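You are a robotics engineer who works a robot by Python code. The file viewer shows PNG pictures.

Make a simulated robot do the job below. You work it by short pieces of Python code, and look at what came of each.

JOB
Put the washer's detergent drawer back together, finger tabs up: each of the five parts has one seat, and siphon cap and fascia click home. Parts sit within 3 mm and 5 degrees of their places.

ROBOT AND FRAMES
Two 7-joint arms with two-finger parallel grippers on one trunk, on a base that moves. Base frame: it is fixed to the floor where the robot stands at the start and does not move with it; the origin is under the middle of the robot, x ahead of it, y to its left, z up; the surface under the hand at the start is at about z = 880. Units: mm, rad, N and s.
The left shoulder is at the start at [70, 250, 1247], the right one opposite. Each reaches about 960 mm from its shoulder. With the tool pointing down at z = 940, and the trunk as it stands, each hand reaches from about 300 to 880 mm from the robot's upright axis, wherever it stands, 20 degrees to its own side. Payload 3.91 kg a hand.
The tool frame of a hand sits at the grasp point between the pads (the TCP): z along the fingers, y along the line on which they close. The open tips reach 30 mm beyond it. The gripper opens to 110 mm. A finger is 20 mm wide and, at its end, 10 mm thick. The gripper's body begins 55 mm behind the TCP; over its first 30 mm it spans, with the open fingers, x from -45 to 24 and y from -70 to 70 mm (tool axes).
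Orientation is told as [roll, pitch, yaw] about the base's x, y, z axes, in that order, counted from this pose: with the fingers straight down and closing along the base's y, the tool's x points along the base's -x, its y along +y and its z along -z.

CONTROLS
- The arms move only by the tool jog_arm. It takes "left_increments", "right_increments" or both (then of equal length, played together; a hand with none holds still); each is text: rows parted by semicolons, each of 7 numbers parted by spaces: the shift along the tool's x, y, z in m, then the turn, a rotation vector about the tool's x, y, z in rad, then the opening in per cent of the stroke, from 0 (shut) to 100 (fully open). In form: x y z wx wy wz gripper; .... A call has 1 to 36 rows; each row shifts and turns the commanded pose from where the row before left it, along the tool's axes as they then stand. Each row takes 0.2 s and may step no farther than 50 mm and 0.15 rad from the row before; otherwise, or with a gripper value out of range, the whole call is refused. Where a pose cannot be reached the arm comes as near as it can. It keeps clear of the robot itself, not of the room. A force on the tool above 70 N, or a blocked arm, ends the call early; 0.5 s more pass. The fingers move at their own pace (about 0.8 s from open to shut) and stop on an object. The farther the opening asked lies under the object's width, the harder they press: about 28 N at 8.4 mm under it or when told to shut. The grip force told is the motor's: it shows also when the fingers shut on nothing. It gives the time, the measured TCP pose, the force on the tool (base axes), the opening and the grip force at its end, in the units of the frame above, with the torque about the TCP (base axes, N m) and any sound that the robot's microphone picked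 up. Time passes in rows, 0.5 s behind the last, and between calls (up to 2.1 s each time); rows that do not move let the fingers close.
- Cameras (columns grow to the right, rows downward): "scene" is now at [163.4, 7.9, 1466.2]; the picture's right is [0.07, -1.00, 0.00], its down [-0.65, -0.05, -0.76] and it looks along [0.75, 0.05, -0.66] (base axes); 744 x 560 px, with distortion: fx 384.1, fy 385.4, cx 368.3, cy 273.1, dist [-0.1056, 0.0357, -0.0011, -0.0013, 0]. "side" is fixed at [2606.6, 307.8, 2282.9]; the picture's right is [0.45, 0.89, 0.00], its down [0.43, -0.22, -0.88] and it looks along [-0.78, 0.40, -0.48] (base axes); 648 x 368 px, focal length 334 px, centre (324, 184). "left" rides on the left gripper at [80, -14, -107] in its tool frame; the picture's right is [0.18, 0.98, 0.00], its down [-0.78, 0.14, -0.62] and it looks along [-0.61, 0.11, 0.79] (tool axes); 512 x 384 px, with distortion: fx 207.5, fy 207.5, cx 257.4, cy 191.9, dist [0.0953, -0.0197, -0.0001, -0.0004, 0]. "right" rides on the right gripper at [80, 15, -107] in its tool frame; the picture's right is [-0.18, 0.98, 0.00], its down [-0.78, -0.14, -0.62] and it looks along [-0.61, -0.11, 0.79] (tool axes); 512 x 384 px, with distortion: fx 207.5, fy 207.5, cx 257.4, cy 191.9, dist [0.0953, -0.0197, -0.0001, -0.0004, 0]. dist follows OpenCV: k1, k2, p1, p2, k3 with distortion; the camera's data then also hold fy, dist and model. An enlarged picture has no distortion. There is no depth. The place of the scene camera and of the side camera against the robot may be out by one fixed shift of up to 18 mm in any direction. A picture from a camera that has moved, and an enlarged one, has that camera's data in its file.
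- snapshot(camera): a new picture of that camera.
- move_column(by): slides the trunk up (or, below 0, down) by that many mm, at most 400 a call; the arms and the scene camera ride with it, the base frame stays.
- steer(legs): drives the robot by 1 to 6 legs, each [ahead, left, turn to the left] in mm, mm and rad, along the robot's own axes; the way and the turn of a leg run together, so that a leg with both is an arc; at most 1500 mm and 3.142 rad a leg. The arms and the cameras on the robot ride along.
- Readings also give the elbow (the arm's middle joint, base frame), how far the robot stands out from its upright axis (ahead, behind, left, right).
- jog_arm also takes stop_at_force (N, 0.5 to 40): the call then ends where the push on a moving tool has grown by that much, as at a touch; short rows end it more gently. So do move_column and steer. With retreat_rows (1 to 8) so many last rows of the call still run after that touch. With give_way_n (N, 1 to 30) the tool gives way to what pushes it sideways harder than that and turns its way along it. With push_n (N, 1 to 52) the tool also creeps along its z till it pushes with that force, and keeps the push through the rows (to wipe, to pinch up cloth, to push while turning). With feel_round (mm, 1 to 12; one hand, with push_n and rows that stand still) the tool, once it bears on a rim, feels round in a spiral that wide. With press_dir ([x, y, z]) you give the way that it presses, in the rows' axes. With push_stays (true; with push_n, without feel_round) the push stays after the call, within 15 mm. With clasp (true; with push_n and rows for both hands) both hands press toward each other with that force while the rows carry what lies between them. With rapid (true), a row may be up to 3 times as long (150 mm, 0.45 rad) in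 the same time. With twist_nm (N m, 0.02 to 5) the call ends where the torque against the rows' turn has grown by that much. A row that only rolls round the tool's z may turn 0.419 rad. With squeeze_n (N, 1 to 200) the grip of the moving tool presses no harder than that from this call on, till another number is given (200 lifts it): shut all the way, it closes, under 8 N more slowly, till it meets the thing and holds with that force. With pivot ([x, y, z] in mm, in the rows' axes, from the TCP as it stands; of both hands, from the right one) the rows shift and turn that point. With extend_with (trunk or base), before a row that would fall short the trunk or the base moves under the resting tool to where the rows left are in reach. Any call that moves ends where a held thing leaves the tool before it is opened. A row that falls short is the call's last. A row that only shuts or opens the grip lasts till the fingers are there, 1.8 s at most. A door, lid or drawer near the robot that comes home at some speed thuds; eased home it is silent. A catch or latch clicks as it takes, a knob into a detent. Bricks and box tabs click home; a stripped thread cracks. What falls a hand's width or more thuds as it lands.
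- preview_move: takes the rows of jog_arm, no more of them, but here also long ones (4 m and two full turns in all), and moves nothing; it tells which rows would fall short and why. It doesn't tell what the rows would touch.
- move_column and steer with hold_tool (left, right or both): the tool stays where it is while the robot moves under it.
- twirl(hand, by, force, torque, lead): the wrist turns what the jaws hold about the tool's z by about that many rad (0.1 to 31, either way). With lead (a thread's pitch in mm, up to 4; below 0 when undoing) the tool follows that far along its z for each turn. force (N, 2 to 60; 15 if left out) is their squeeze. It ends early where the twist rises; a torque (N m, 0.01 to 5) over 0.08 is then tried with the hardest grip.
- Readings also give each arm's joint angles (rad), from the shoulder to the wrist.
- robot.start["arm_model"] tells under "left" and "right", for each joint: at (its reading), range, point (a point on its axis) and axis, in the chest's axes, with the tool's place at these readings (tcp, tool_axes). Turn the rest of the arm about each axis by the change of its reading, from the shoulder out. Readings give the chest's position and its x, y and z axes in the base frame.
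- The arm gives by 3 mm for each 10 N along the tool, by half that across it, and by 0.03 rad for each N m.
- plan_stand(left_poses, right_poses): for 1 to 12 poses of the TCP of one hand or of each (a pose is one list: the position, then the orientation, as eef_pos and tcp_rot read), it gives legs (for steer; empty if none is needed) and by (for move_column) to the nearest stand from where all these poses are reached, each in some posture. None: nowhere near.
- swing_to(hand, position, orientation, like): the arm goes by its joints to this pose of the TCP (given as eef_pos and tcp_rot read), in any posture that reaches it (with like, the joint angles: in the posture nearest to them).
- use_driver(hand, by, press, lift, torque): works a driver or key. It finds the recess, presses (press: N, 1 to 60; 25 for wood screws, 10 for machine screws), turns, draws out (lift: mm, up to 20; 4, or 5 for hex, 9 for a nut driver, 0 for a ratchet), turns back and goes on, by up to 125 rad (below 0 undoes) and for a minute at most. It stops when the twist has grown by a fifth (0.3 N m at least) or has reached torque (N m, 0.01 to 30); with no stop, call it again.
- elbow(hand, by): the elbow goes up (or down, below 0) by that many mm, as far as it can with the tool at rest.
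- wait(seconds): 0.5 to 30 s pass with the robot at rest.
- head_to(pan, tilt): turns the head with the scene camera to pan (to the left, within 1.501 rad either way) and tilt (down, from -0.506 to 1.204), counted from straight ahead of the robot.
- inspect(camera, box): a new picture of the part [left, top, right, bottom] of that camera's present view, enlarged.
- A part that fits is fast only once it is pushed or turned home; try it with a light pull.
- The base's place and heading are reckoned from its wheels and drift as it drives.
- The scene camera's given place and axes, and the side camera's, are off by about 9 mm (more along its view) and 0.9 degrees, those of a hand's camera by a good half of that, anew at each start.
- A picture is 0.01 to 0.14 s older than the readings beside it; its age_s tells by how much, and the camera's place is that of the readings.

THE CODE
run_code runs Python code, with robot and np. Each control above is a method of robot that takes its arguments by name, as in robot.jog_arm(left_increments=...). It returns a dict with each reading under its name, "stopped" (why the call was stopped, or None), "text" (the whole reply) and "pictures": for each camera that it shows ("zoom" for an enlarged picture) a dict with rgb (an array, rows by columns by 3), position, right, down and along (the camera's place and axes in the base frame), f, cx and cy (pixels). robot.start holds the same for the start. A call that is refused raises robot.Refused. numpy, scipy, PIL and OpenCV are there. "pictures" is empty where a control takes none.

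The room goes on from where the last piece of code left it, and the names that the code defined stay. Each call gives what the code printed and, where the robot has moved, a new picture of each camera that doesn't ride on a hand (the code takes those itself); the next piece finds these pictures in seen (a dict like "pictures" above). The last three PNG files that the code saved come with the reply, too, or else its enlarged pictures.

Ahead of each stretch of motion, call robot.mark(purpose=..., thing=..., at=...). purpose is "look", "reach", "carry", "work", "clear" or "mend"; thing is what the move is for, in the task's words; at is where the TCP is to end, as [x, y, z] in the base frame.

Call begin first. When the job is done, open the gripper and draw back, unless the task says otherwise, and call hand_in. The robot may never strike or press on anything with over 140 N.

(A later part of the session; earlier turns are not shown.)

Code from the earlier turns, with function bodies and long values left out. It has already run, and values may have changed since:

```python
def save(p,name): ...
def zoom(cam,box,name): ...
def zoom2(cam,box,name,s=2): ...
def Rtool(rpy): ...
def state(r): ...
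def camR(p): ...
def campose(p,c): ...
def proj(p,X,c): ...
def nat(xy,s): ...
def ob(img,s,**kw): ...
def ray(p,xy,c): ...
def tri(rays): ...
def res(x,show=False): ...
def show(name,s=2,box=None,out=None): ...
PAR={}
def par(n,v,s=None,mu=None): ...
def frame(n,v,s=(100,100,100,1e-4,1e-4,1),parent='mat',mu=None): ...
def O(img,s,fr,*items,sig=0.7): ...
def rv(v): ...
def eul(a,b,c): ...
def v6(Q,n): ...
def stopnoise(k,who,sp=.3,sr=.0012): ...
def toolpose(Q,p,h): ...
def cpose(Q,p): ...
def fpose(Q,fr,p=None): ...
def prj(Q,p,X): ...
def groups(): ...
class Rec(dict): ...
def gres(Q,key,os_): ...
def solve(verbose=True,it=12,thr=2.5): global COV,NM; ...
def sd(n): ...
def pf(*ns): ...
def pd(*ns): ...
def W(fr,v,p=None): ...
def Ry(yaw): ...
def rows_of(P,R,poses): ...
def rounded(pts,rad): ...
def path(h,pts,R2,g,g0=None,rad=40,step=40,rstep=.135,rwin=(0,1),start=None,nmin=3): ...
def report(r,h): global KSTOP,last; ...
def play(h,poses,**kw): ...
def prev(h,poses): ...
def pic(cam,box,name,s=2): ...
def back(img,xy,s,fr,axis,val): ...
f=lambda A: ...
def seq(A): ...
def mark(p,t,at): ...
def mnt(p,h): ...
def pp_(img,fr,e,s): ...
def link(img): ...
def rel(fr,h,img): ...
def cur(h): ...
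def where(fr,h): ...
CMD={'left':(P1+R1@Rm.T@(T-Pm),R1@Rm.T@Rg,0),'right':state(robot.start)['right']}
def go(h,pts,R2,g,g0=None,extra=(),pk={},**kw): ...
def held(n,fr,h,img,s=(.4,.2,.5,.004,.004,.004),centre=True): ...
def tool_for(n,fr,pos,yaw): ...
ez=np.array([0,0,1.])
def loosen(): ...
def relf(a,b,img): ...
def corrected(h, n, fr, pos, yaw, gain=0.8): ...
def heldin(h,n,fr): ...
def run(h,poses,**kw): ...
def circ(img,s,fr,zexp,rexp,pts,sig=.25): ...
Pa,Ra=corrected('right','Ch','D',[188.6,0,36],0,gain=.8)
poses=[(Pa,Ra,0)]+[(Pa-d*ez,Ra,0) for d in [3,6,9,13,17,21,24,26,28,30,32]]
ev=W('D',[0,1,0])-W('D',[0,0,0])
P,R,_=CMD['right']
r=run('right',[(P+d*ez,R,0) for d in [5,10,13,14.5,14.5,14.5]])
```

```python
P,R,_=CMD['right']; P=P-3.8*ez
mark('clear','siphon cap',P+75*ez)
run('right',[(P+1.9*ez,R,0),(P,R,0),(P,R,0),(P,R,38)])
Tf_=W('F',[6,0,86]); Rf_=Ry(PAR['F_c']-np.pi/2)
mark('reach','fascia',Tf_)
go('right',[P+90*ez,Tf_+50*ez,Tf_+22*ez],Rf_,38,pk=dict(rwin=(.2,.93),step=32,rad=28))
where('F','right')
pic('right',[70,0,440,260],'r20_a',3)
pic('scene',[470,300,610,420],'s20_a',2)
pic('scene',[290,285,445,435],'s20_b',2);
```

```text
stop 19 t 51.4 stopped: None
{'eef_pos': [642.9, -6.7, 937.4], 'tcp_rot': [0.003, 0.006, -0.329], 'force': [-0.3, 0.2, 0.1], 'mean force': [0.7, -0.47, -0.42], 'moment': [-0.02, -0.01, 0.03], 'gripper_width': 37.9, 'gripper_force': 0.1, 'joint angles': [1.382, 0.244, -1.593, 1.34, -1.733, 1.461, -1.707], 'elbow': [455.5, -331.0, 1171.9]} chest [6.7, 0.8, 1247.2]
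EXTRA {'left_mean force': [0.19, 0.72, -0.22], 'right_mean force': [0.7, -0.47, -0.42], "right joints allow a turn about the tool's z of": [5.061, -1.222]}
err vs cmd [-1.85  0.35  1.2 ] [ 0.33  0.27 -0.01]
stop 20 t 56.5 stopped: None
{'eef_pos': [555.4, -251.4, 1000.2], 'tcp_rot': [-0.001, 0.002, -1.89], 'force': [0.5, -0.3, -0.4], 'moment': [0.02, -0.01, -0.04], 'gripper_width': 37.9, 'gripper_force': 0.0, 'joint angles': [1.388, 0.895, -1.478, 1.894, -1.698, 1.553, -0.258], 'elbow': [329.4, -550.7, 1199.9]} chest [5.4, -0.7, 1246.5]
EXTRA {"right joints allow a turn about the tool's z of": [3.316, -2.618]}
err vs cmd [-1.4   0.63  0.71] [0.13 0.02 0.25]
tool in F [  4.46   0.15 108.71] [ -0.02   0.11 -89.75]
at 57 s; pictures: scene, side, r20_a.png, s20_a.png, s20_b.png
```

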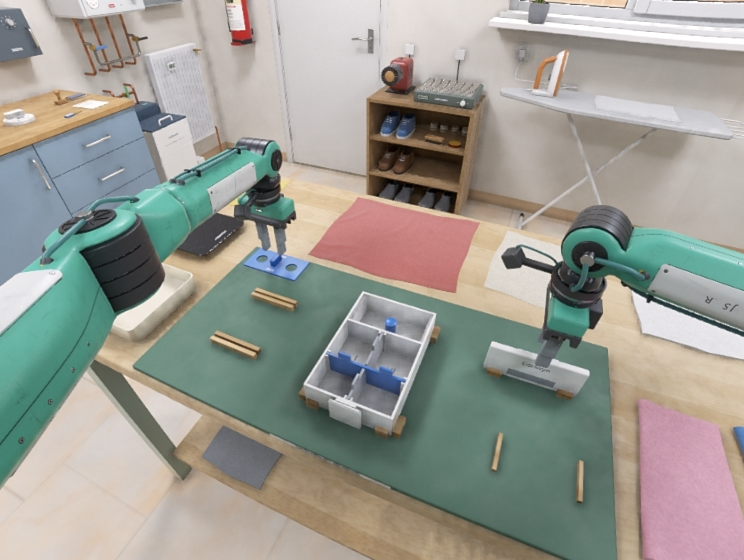

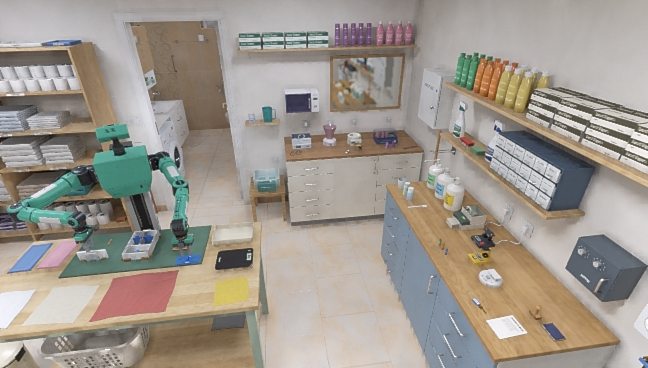

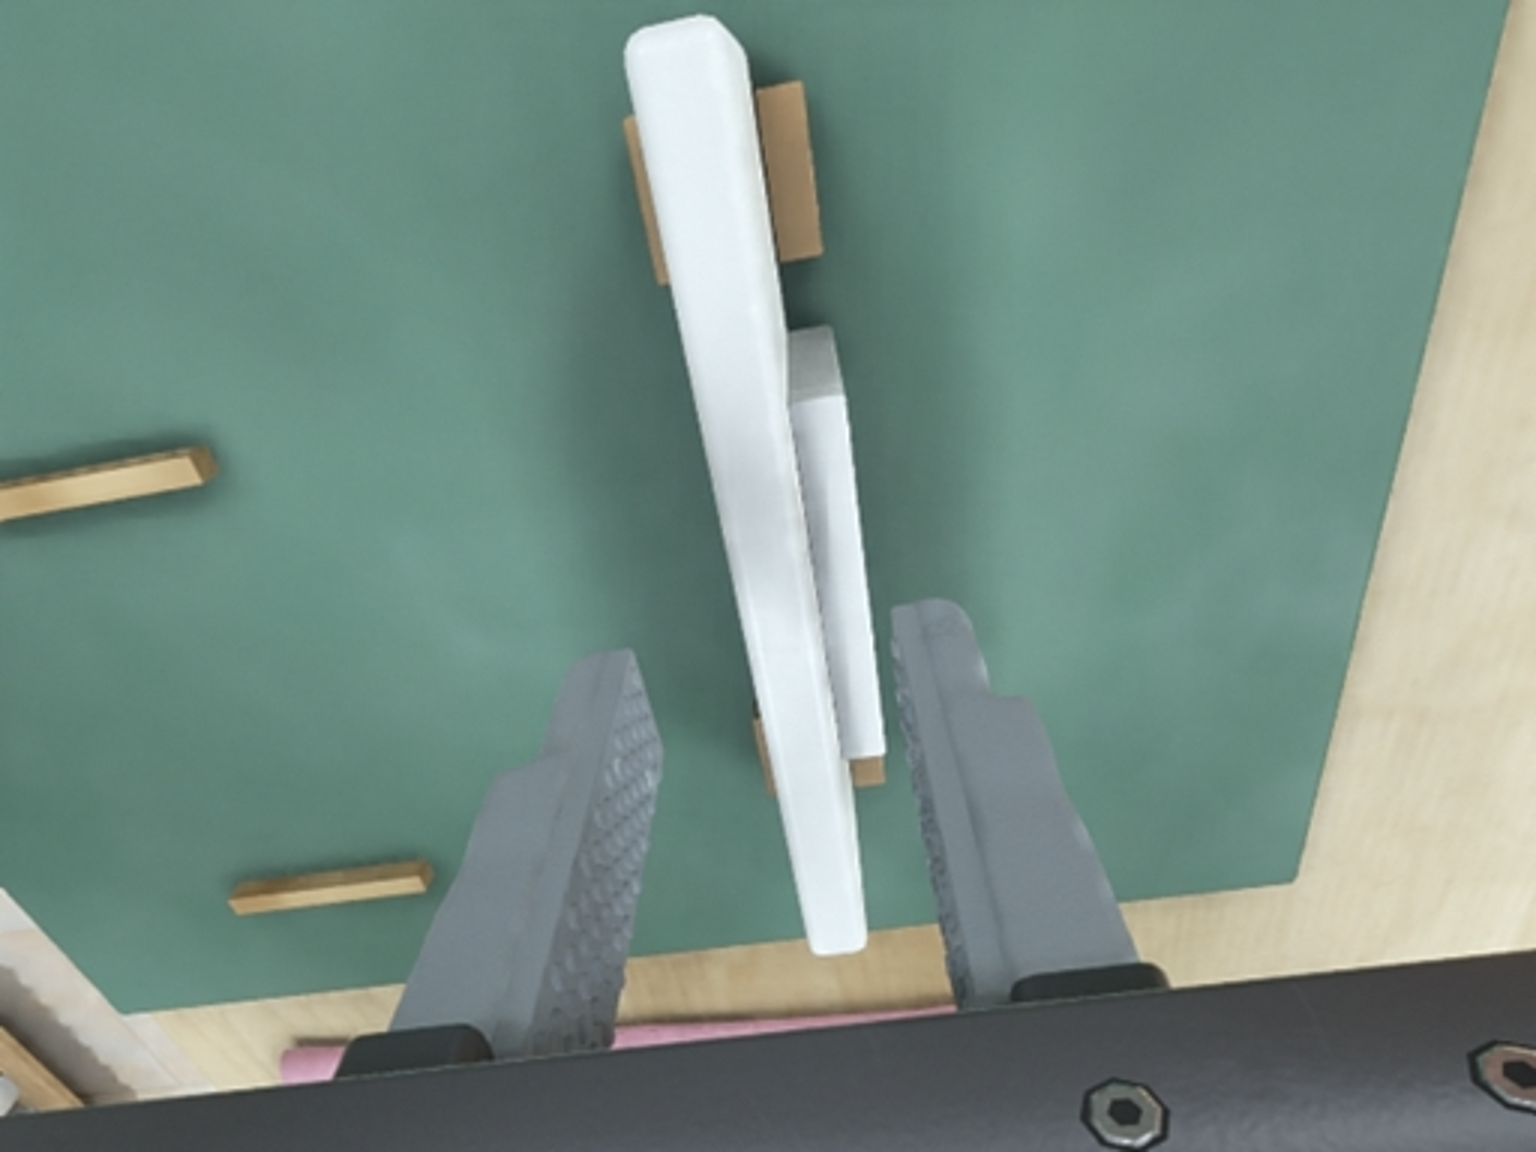

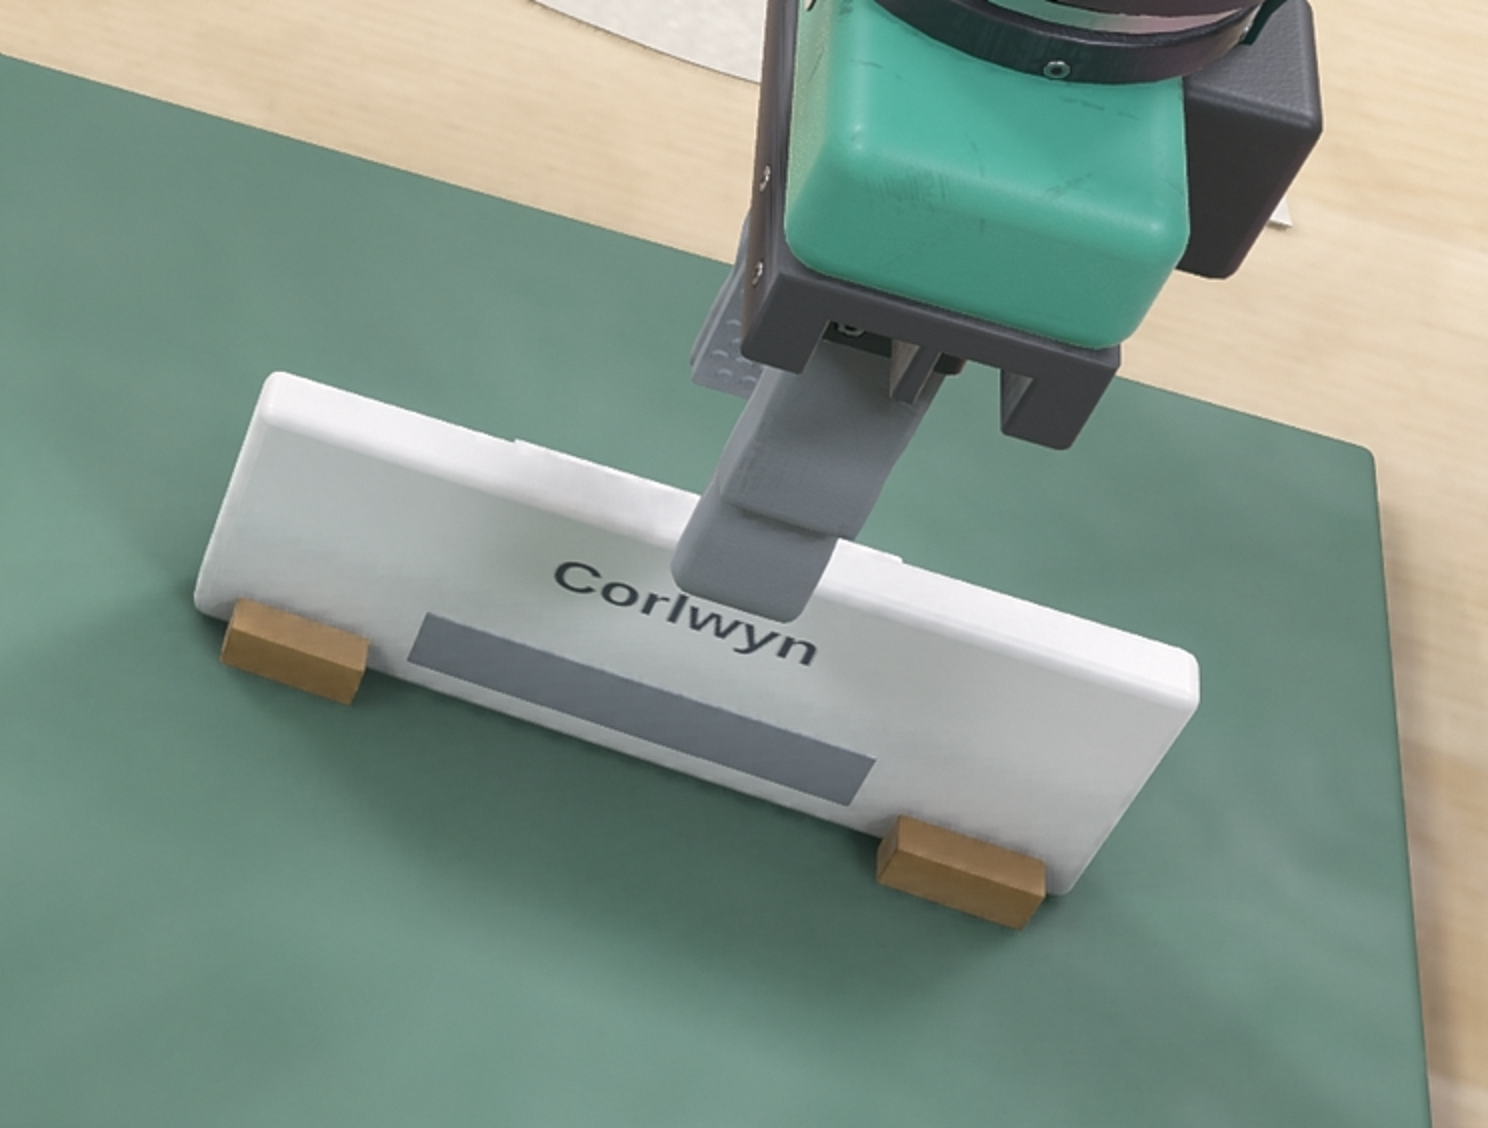

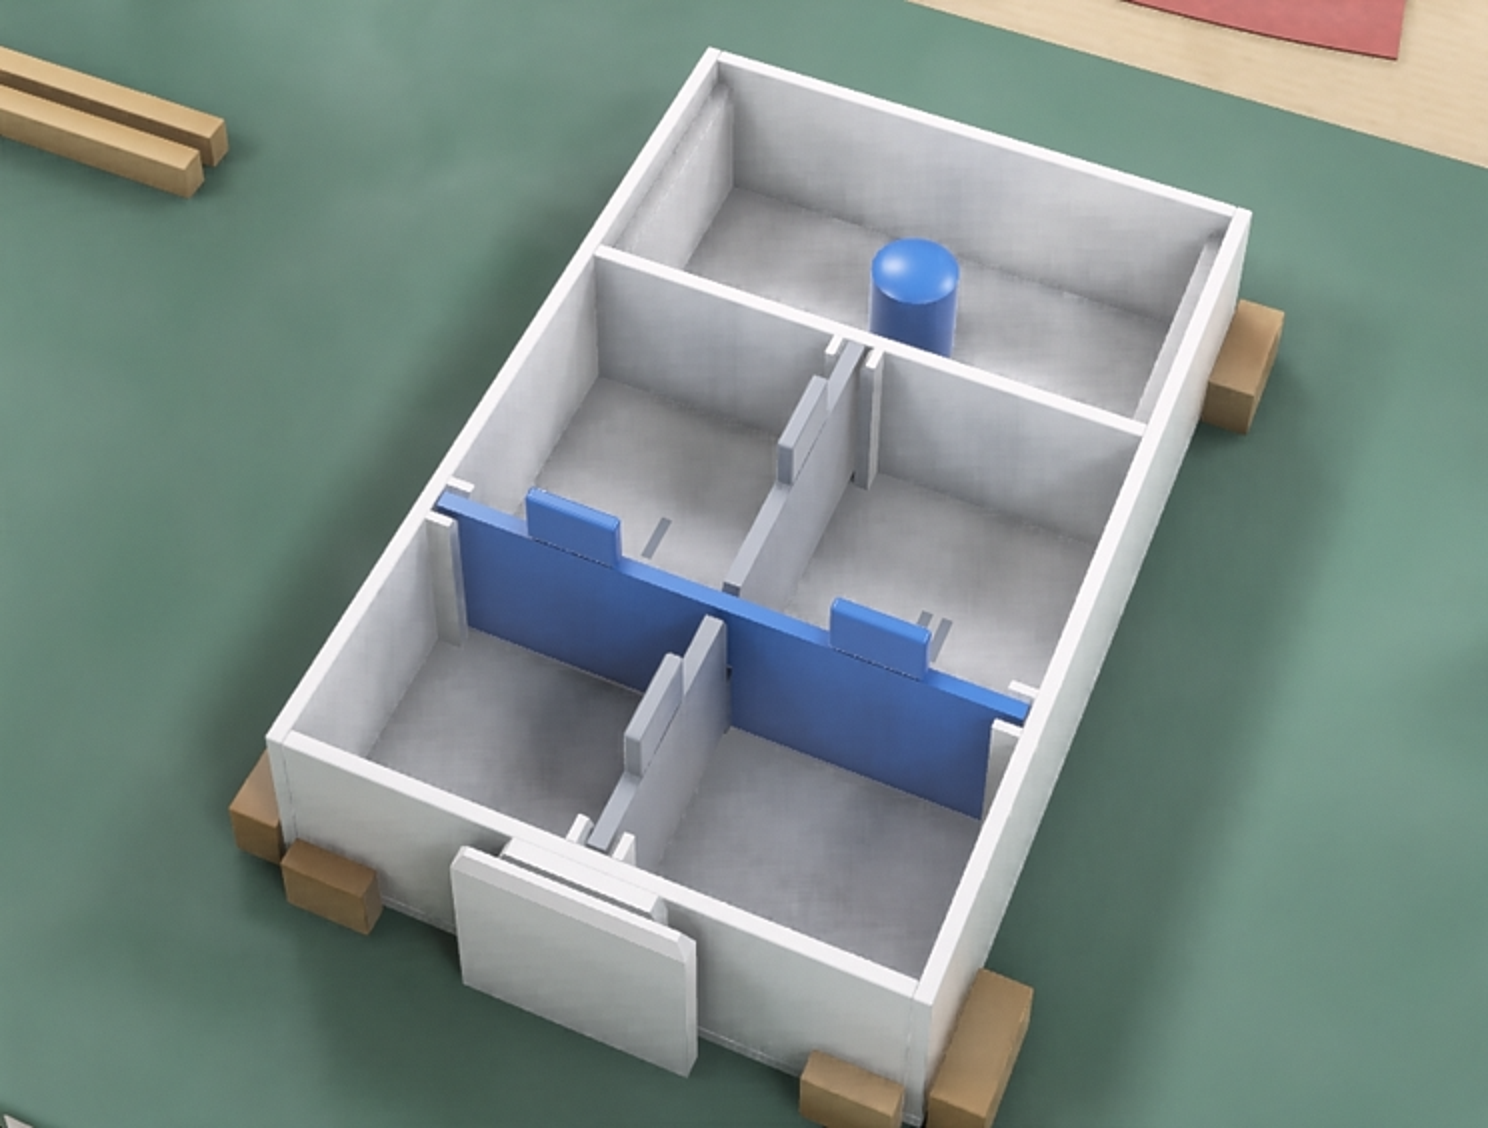

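```python
link('r20_a');link('s20_a');loosen()
frame('E',v6(PAR,'D'),(.7,.7,.01,1e-4,1e-4,.004))
par('ft',12,2)
O('s20_b',2,'E','0,W,H',(266,737),'t,W-t,H',(289,730),'0,-W,H',(932,1003),'t,-W+t,H',(919,980),'L,-W,H',(1252,212),'L,W,H',(711,47),'Lm,-W+t,H',(1142,437),'Lm,W-t,H',(594,255),'Iu,Iv,zf',(656,538),'Tf,Tw,Tz',(462,983),'Tf,-Tw,Tz',(688,1076))
O('r20_a',3,'F','chu,chw,chz',(845,394),'chu,-chw,chz',(885,753),'chu,chw,0',(832,325),'ft,chw,chz',(790,403),'ft,-chw,chz',(845,759),'ft,chw,0',(787,333),sig=.5)
O('r20_a',3,'right','fa,-w/2-fd,fz',(632,648),'fa,w/2+fd,fz',(891,607),'-fa,-w/2-fd,fz',(664,750),'sx,s1,sz',(1125,1111))
O('s20_a',2,'F','0,fw,fz1',(427,612),'0,-fw,fz1',(877,759),'0,-fw,fz2',(849,806),'0,fw,fz2',(407,660),'chu,chw,chz',(516,439),'chu,-chw,chz',(902,557))
O('s20_a',2,'right','fa,w/2+fd,fz',(692,382),sig=1)
solve(); pf('F','E','D','ntright20'); pd('ft','chu','chw','chz','Tf','Tb','Tw','Tt','z0'); where('F','right')
print([back('r20_a',q,3,'F',2,62) for q in [(625,60),(806,940),(715,480),(837,955),(665,21)]])
print([back('s20_a',q,2,'F',0,PAR['ft']-1) for q in [(400,406),(1050,605)]])
print('cap top',back('s20_b',(915,271),2,'E',0,188.6))
```

```text
rms 0.5914264675195956
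  out ('s_front', 'D') Tf+Tc,-Tw+Tc,Tt [ 2.7 -1.3]
  out ('s_front', 'D') Tb-Tc,-Tw+Tc,Tt [1.08 1.78]
  out ('s_front', 'D') t+rd,g+rt,Hr [-1.97 -0.44]
  out ('s7_a', 'B') bt,bl,bh [ 2.02 -1.75]
F [ 550.9  -250.04    0.  ] [ -0.     0.01 -18.63] +- [0.37 0.26 0.01] [0.01 0.2  0.1 ]
E [465.79  53.96   0.  ] [  0.     0.   -18.95] +- [0.28 0.25 0.01] [0.01 0.01 0.06]
D [466.01  53.49   0.  ] [  0.    -0.   -18.72] +- [0.15 0.14 0.01] [0.01 0.01 0.03]
ntright20 [-0.25 -0.07  0.56] [ 0.04 -0.04  0.01] +- [0.27 0.22 0.3 ] [0.06 0.06 0.06]
{'ft': np.float64(13.0), 'chu': np.float64(21.6), 'chw': np.float64(33.9), 'chz': np.float64(53.7), 'Tf': np.float64(-9.4), 'Tb': np.float64(-4.3), 'Tw': np.float64(26.0), 'Tt': np.float64(50.6), 'z0': np.float64(891.5)}
tool in F [  4.46   0.   109.27] [ -0.02   0.16 -89.65]
[array([-0.05, 77.54, 62.  ]), array([ -0.92, -74.8 ,  62.  ]), array([ 0.21, 26.95, 62.  ]), array([  5.21, -80.67,  62.  ]), array([ 5.53, 80.19, 62.  ])]
[array([12.  , 56.13, 63.42]), array([ 12.  , -55.41,  63.56])]
cap top [188.6    0.11  34.24]
at 57 s; pictures: none, as the robot has not moved
```

```python
P,R,_=cur('right'); Pc,Rc,_=CMD['right']
Tf_=W('F',[6.5,0,84.6])+np.array([.5,.5,.6])*(Pc-P)
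Rf_=Ry(PAR['F_c']-np.pi/2-.001)
go('right',[Tf_],Rf_,30,g0=38,pk=dict(step=10),extra=[(Tf_,Rf_,30),(Tf_,Rf_,0)]); where('F','right')
pic('right',[70,0,440,260],'r21_a',3)
pic('scene',[470,300,610,420],'s21_a',2);
```

```text
stop 21 t 58.1 stopped: None
{'eef_pos': [556.2, -250.4, 976.9], 'tcp_rot': [0.001, -0.004, -1.896], 'force': [0.3, -0.8, 1.1], 'mean force': [0.16, -0.31, 0.35], 'moment': [0.01, 0.0, 0.05], 'gripper_width': 12.1, 'gripper_force': 28.1, 'joint angles': [1.374, 0.887, -1.524, 1.876, -1.726, 1.51, -0.255], 'elbow': [333.0, -545.9, 1195.6]} chest [5.3, -0.7, 1246.7]
EXTRA {'left_mean force': [-0.26, 0.08, 0.18], 'right_mean force': [0.16, -0.31, 0.35], "right joints allow a turn about the tool's z of": [3.316, -2.618]}
err vs cmd [-1.7   2.    1.57] [-0.24  0.02  0.06]
tool in F [ 5.12  1.35 85.41] [  0.07  -0.23 -90.  ]
at 58 s; pictures: scene, side, r21_a.png, s21_a.png
```

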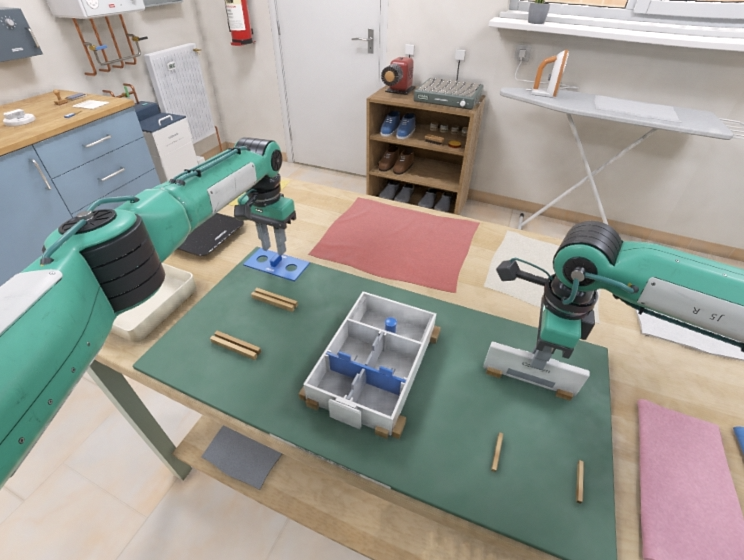

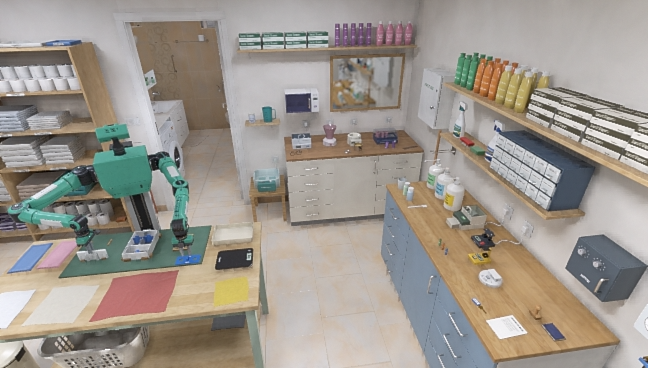

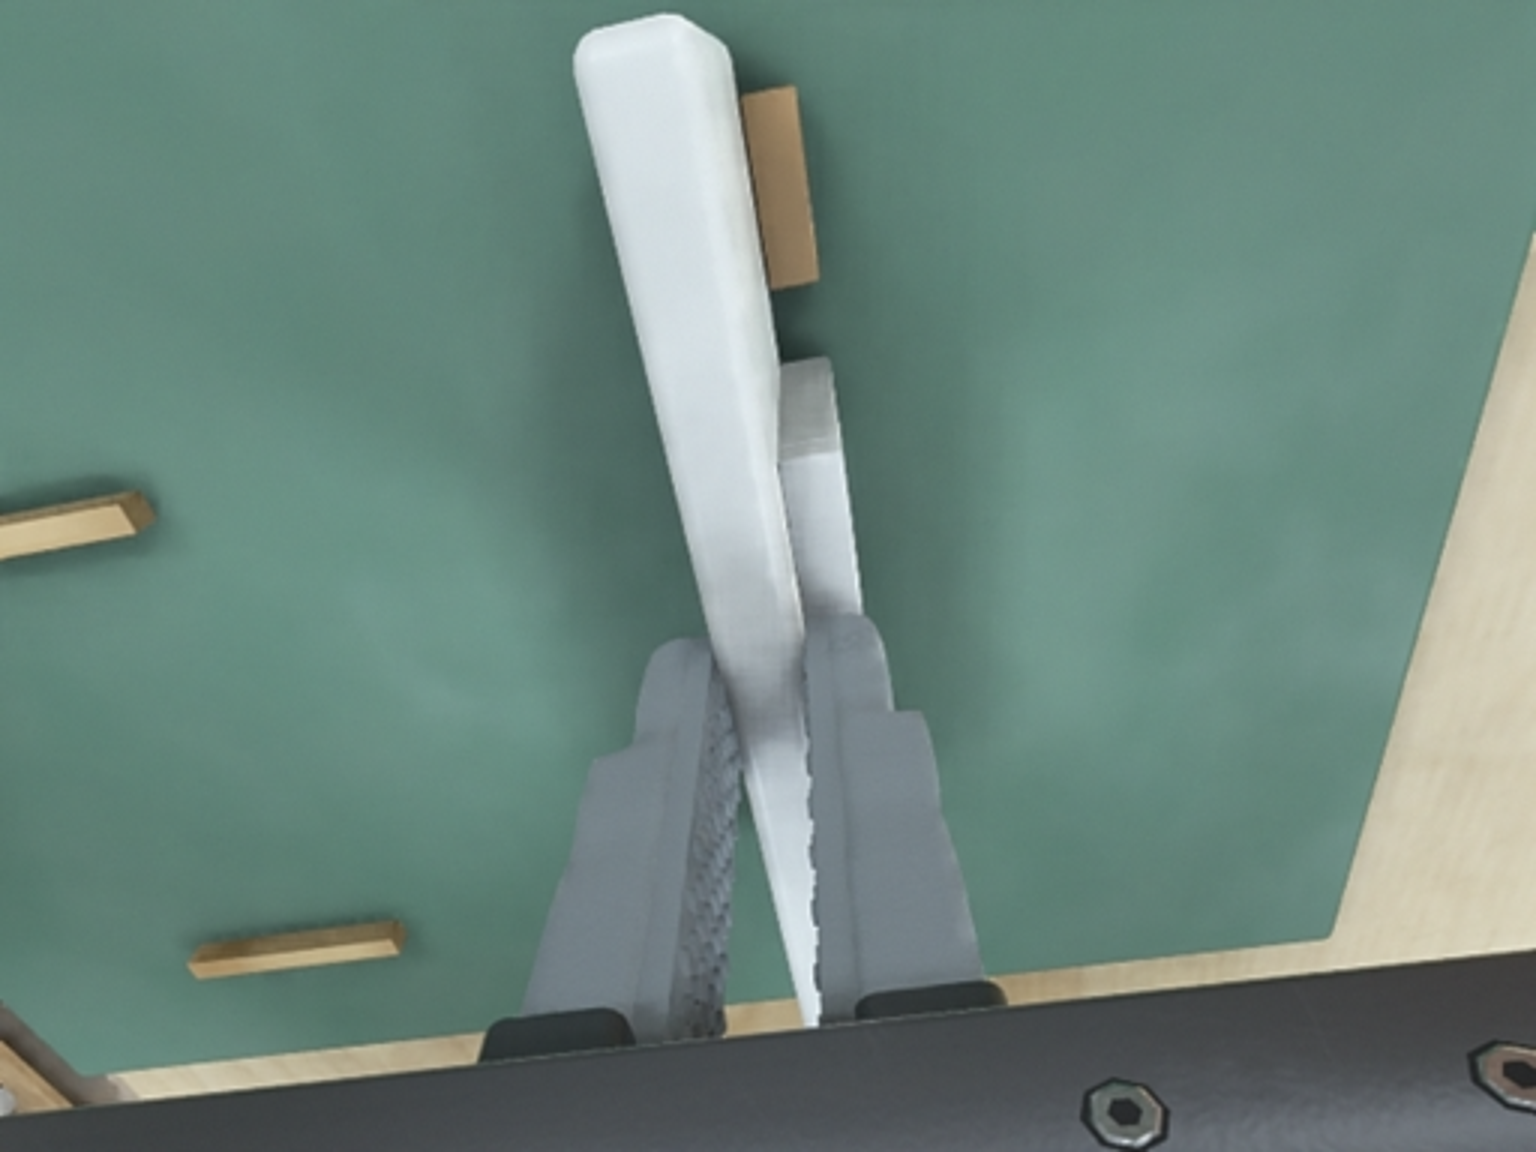

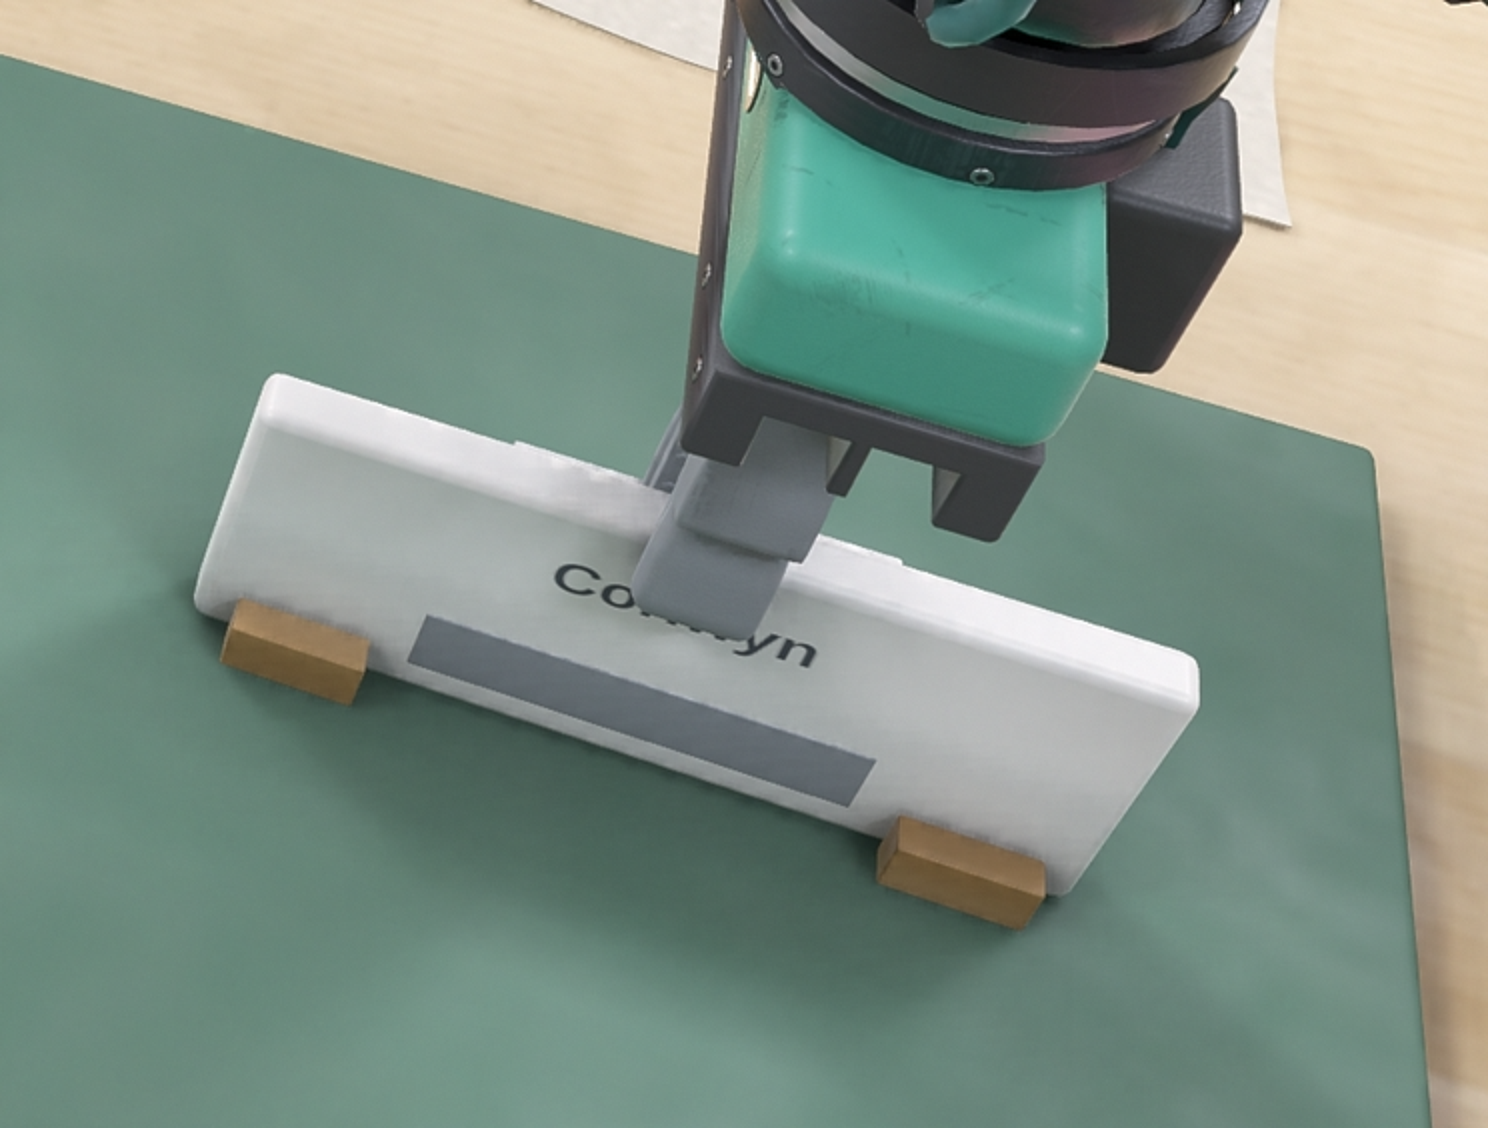

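```python
link('r21_a');link('s21_a');loosen()
t,e=held('Fh','F','right','r21_a')
frame('Fh',[t[0],-6.5,t[2],np.pi,0,np.pi/2],(.7,.5,.6,.005,.008,.005),parent='right')
O('r21_a',3,'Fh','chu,chw,chz',(840,449),'chu,chw,0',(829,355),'ft,chw,chz',(778,460),'ft,chw,0',(779,365),sig=.5)
O('s21_a',2,'Fh','0,fw,fz1',(427,614),'0,-fw,fz1',(877,760),'0,-fw,fz2',(849,807),'0,fw,fz2',(407,662),'chu,chw,chz',(516,441),'chu,-chw,chz',(902,560))
solve(); pf('Fh','ntright21')
uF=-22.8
Pt,Rt=tool_for('Fh','E',[uF,0,57],0); Pe,_=tool_for('Fh','E',[uF,0,0],0)
mark('carry','fascia',Pe)
ps=path('right',[CMD['right'][0]+85*ez,Pt+28*ez,Pt],Rt,0,start=CMD['right'],step=30,rad=30)
txt=robot.preview_move(right_increments=rows_of(*CMD['right'][:2],ps))['text']; print(txt)
if 'every row' in txt:
    run('right',ps); heldin('right','Fh','E')
    pic('right',[70,0,440,260],'r22_a',3)
    pic('scene',[275,330,425,450],'s22_a',2)
```

```text
[-1.01 -5.22 85.41] [-179.77   -0.07   90.  ]
rms 0.5857704031076215
  out ('s_front', 'D') Tf+Tc,-Tw+Tc,Tt [ 2.7  -1.29]
  out ('s_front', 'D') Tb-Tc,-Tw+Tc,Tt [1.08 1.78]
  out ('s_front', 'D') t+rd,g+rt,Hr [-1.97 -0.45]
  out ('s7_a', 'B') bt,bl,bh [ 2.02 -1.75]
Fh [-0.69 -6.12 85.09] [180.13   0.3   90.12] +- [0.22 0.3  0.51] [0.17 0.21 0.19]
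ntright21 [-0.23 -0.84 -0.58] [0.02 0.02 0.04] +- [0.32 0.31 0.33] [0.06 0.06 0.06]
every row is in reach
stop 22 t 63.0 stopped: None
{'eef_pos': [450.7, 61.6, 1034.3], 'tcp_rot': [-0.002, -0.001, -1.896], 'force': [-0.6, -0.7, -0.5], 'moment': [-0.01, -0.01, 0.0], 'gripper_width': 12.0, 'gripper_force': 28.3, 'joint angles': [1.463, 0.195, -1.517, 1.878, -1.665, 1.63, 0.431], 'elbow': [462.1, -308.1, 1204.8]} chest [6.2, 1.1, 1246.7]
EXTRA {"right joints allow a turn about the tool's z of": [2.618, -3.316]}
err vs cmd [0.03 1.48 0.81] [ 0.01 -0.2   0.2 ]
Fh in E [-22.99   1.5   57.79] [ 0.08 -0.18  0.2 ]
at 63 s; pictures: scene, side, r22_a.png, s22_a.png
```

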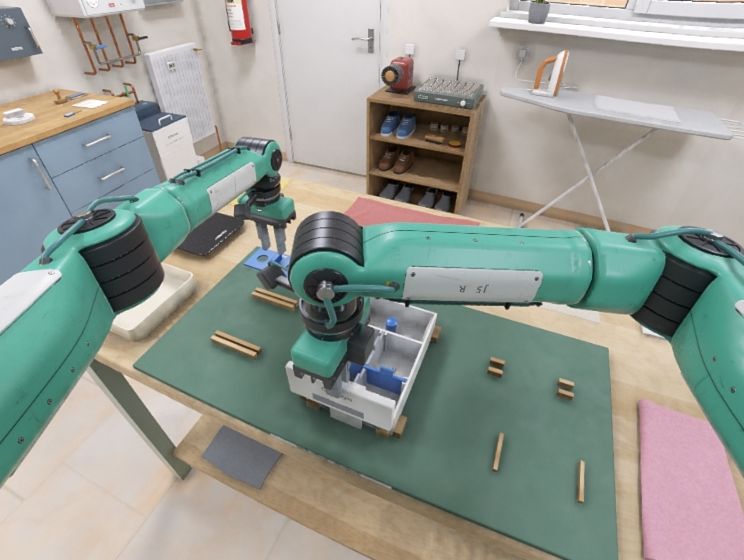

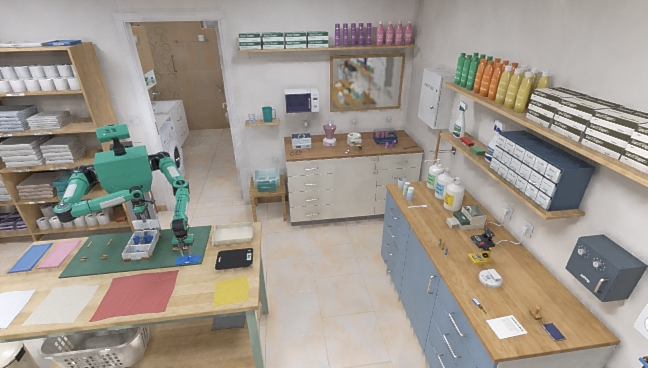

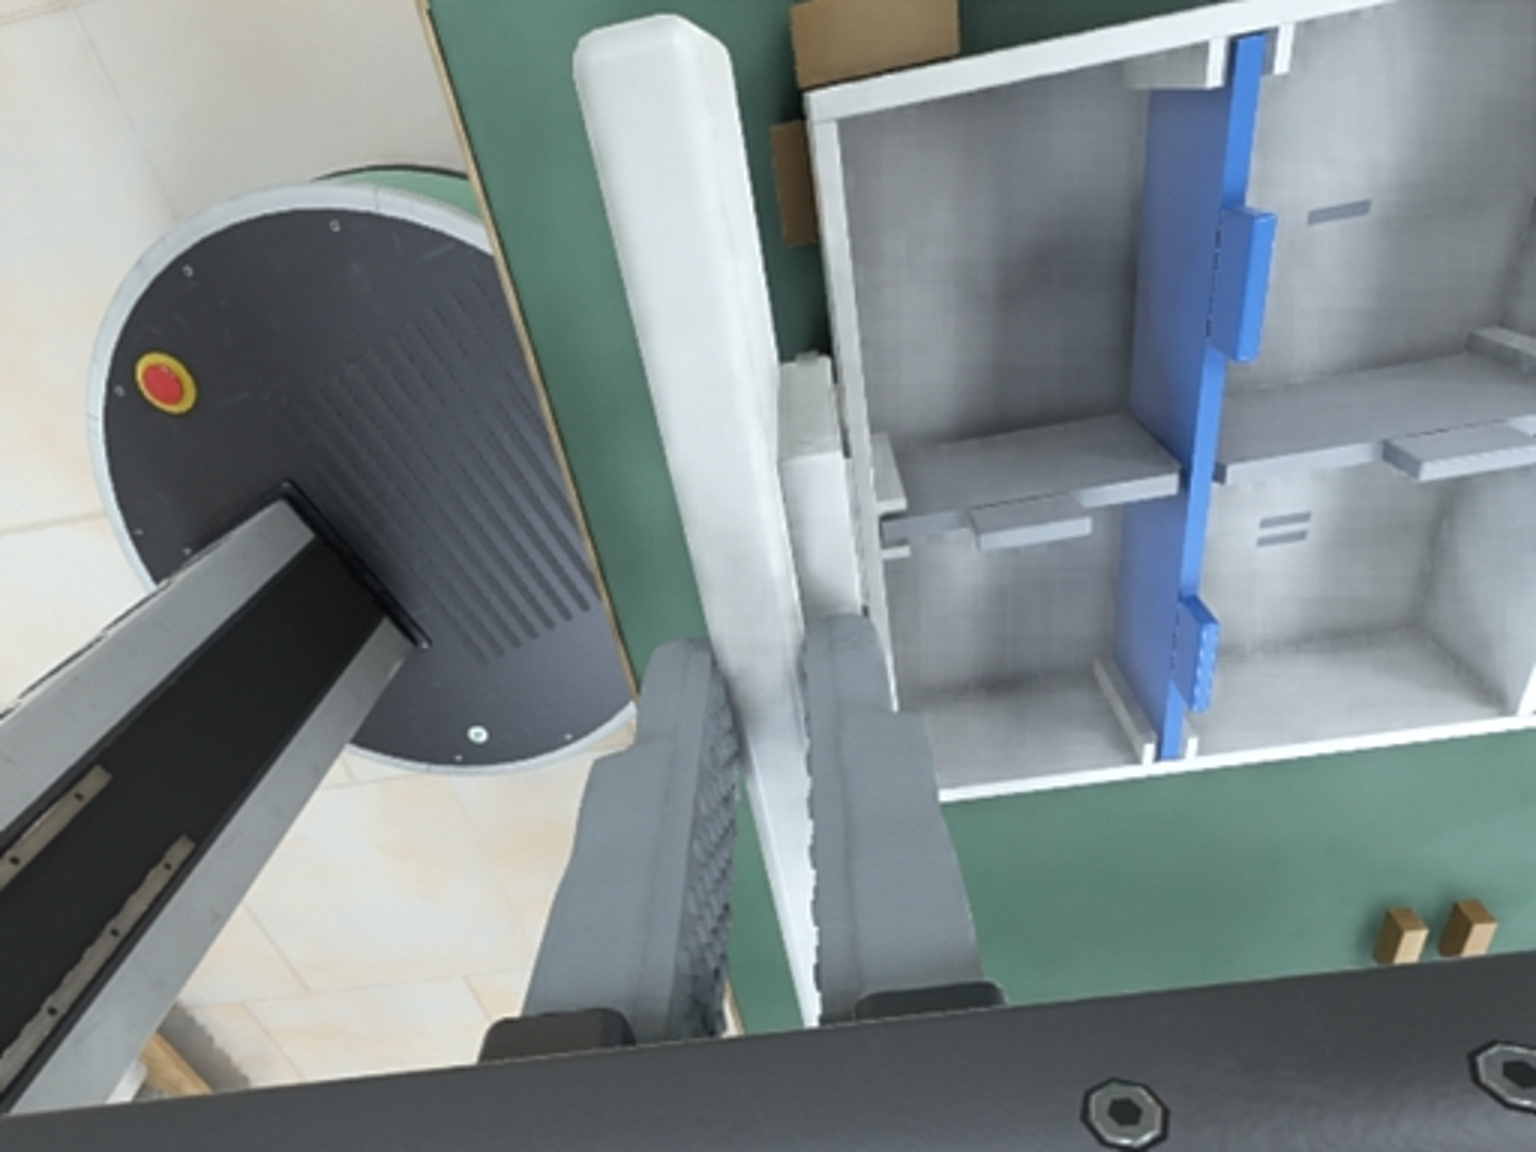

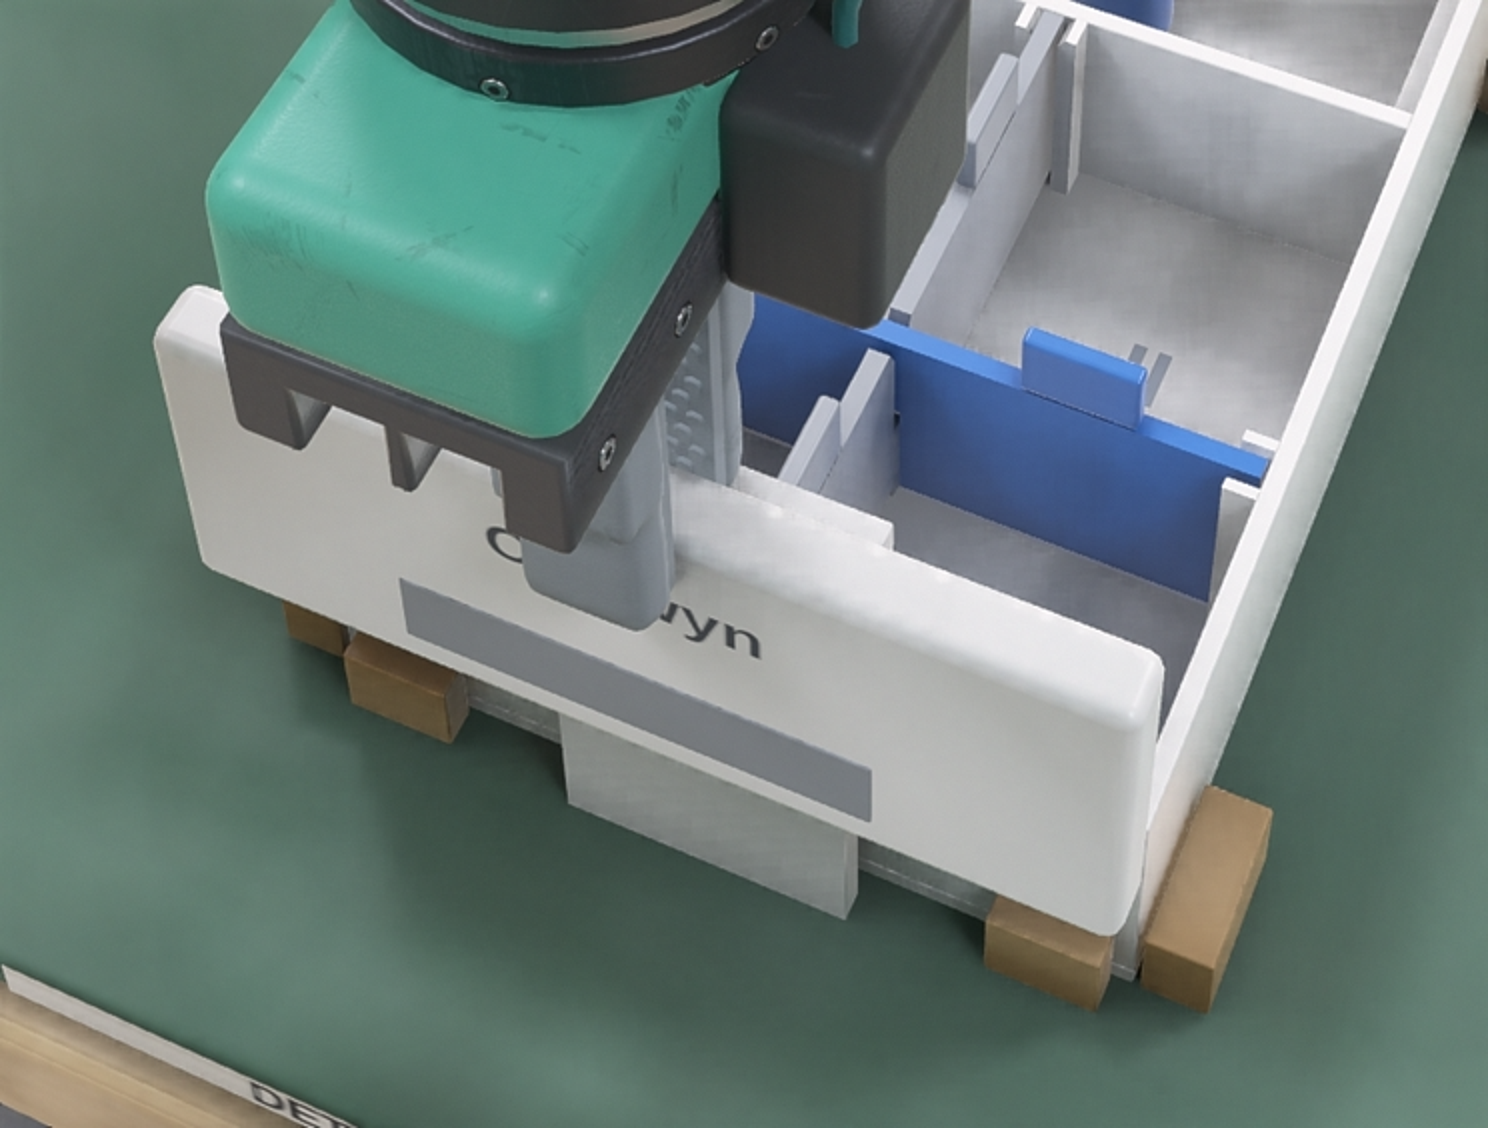

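```python
link('r22_a');link('s22_a');loosen()
O('r22_a',3,'Fh','chu,chw,chz',(840,449),'chu,chw,0',(830,355),'ft,chw,chz',(778,460),'ft,chw,0',(779,365),sig=.5)
O('r22_a',3,'E','0,W,H',(803,92),'t,W-t,H',(837,119),'Iu,Iv,zf',(1339,212),'Iu,IIa,zf',(1285,520),'Iu,IIb,zf',(1282,538),'uc+g+rt,W-t-rd,Hr',(1288,72),'uc-g-rt,W-t-rd,Hr',(1207,88),sig=.5)
O('s22_a',2,'Fh','0,fw,fz1',(399,577),'0,-fw,fz1',(871,768),'0,-fw,fz2',(871,823),'0,fw,fz2',(407,631),'chu,-chw,chz',(893,524))
O('s22_a',2,'E','Tf,Tw,Tz',(568,802),'Tf,-Tw,Tz',(846,920),'Tb,-Tw,Tz',(858,891),'0,-W,0',(1133,981),'Lm,-W+t,H',(1405,133),'Lm+t,-W+t,H',(1411,116))
O('s22_a',2,'right','-sx,-s2,sz',(607,453),'-sx,-s1,sz',(683,319),sig=1)
solve(); pf('Fh','E','ntright22'); pd('ft','chu','Tf','Tb','Tt')
relf('Fh','E','r22_a');
```

```text
rms 0.606099071260932
  out ('s_front', 'D') Tf+Tc,-Tw+Tc,Tt [ 2.78 -1.32]
  out ('s_front', 'D') Tb-Tc,-Tw+Tc,Tt [1.14 1.79]
  out ('s_front', 'D') t+rd,g+rt,Hr [-2.06 -0.51]
  out ('s7_a', 'B') bt,bl,bh [ 2.06 -1.75]
  out ('r22_a', 'E') 0,W,H [1.95 0.45]
Fh [-0.54 -6.15 84.76] [180.17   0.37  90.18] +- [0.15 0.22 0.38] [0.13 0.16 0.13]
E [465.52  53.7    0.  ] [  0.     0.   -18.91] +- [0.22 0.2  0.01] [0.01 0.01 0.05]
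ntright22 [-0.56  0.92 -0.38] [0.14 0.05 0.08] +- [0.22 0.21 0.26] [0.05 0.05 0.06]
{'ft': np.float64(13.1), 'chu': np.float64(21.7), 'Tf': np.float64(-9.4), 'Tb': np.float64(-4.2), 'Tt': np.float64(50.4)}
Fh in E [-23.86   2.88  57.72] [ 0.23 -0.16  0.17]
at 63 s; pictures: none, as the robot has not moved
```

```python
Pa,Ra=corrected('right','Fh','E',[-22.9,0,53.5],0,gain=.8)
print(Pa-CMD['right'][0])
Pc,Rc,_=CMD['right']
poses=[(Pa+2*ez,Ra,0),(Pa,Ra,0)]+[(Pa-d*ez,Ra,0) for d in [2,4,6,9,13,18,23,28,33,38,43,47,50,52,54,55.5]]
r=run('right',poses,stop_at_force=6); heldin('right','Fh','E')
pic('right',[70,0,440,260],'r23_a',2)
pic('scene',[275,330,425,450],'s23_a',2);
```

```text
[ 0.2  -2.33 -4.16]
stop 23 t 67.2 stopped: stopped in row 18 (right hand): the force on the tool changed by as much as was asked; the commanded pose now lies on the row's line, as far along as the tool got
{'eef_pos': [450.0, 59.3, 978.2], 'tcp_rot': [-0.007, -0.006, -1.902], 'force': [1.2, 2.6, -2.1], 'moment': [0.01, -0.01, 0.02], 'gripper_width': 12.0, 'gripper_force': 27.6, 'joint angles': [1.389, 0.206, -1.588, 1.864, -1.754, 1.571, 0.421], 'elbow': [459.0, -311.8, 1172.4]} chest [6.5, 1.5, 1246.6]
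EXTRA {"right joints allow a turn about the tool's z of": [2.618, -3.316], 'heard': 'snap', 'stopped in row 18 (right hand)': "the force on the tool changed by as much as was asked; the commanded pose now lies on the row's line, as far along as the tool got"}
err vs cmd [-0.87  1.51  4.37] [-0.03 -0.03 -0.03]
Fh in E [-23.24  -0.77   2.03] [-0.18  0.03 -0.25]
at 67 s; pictures: scene, side, r23_a.png, s23_a.png
```

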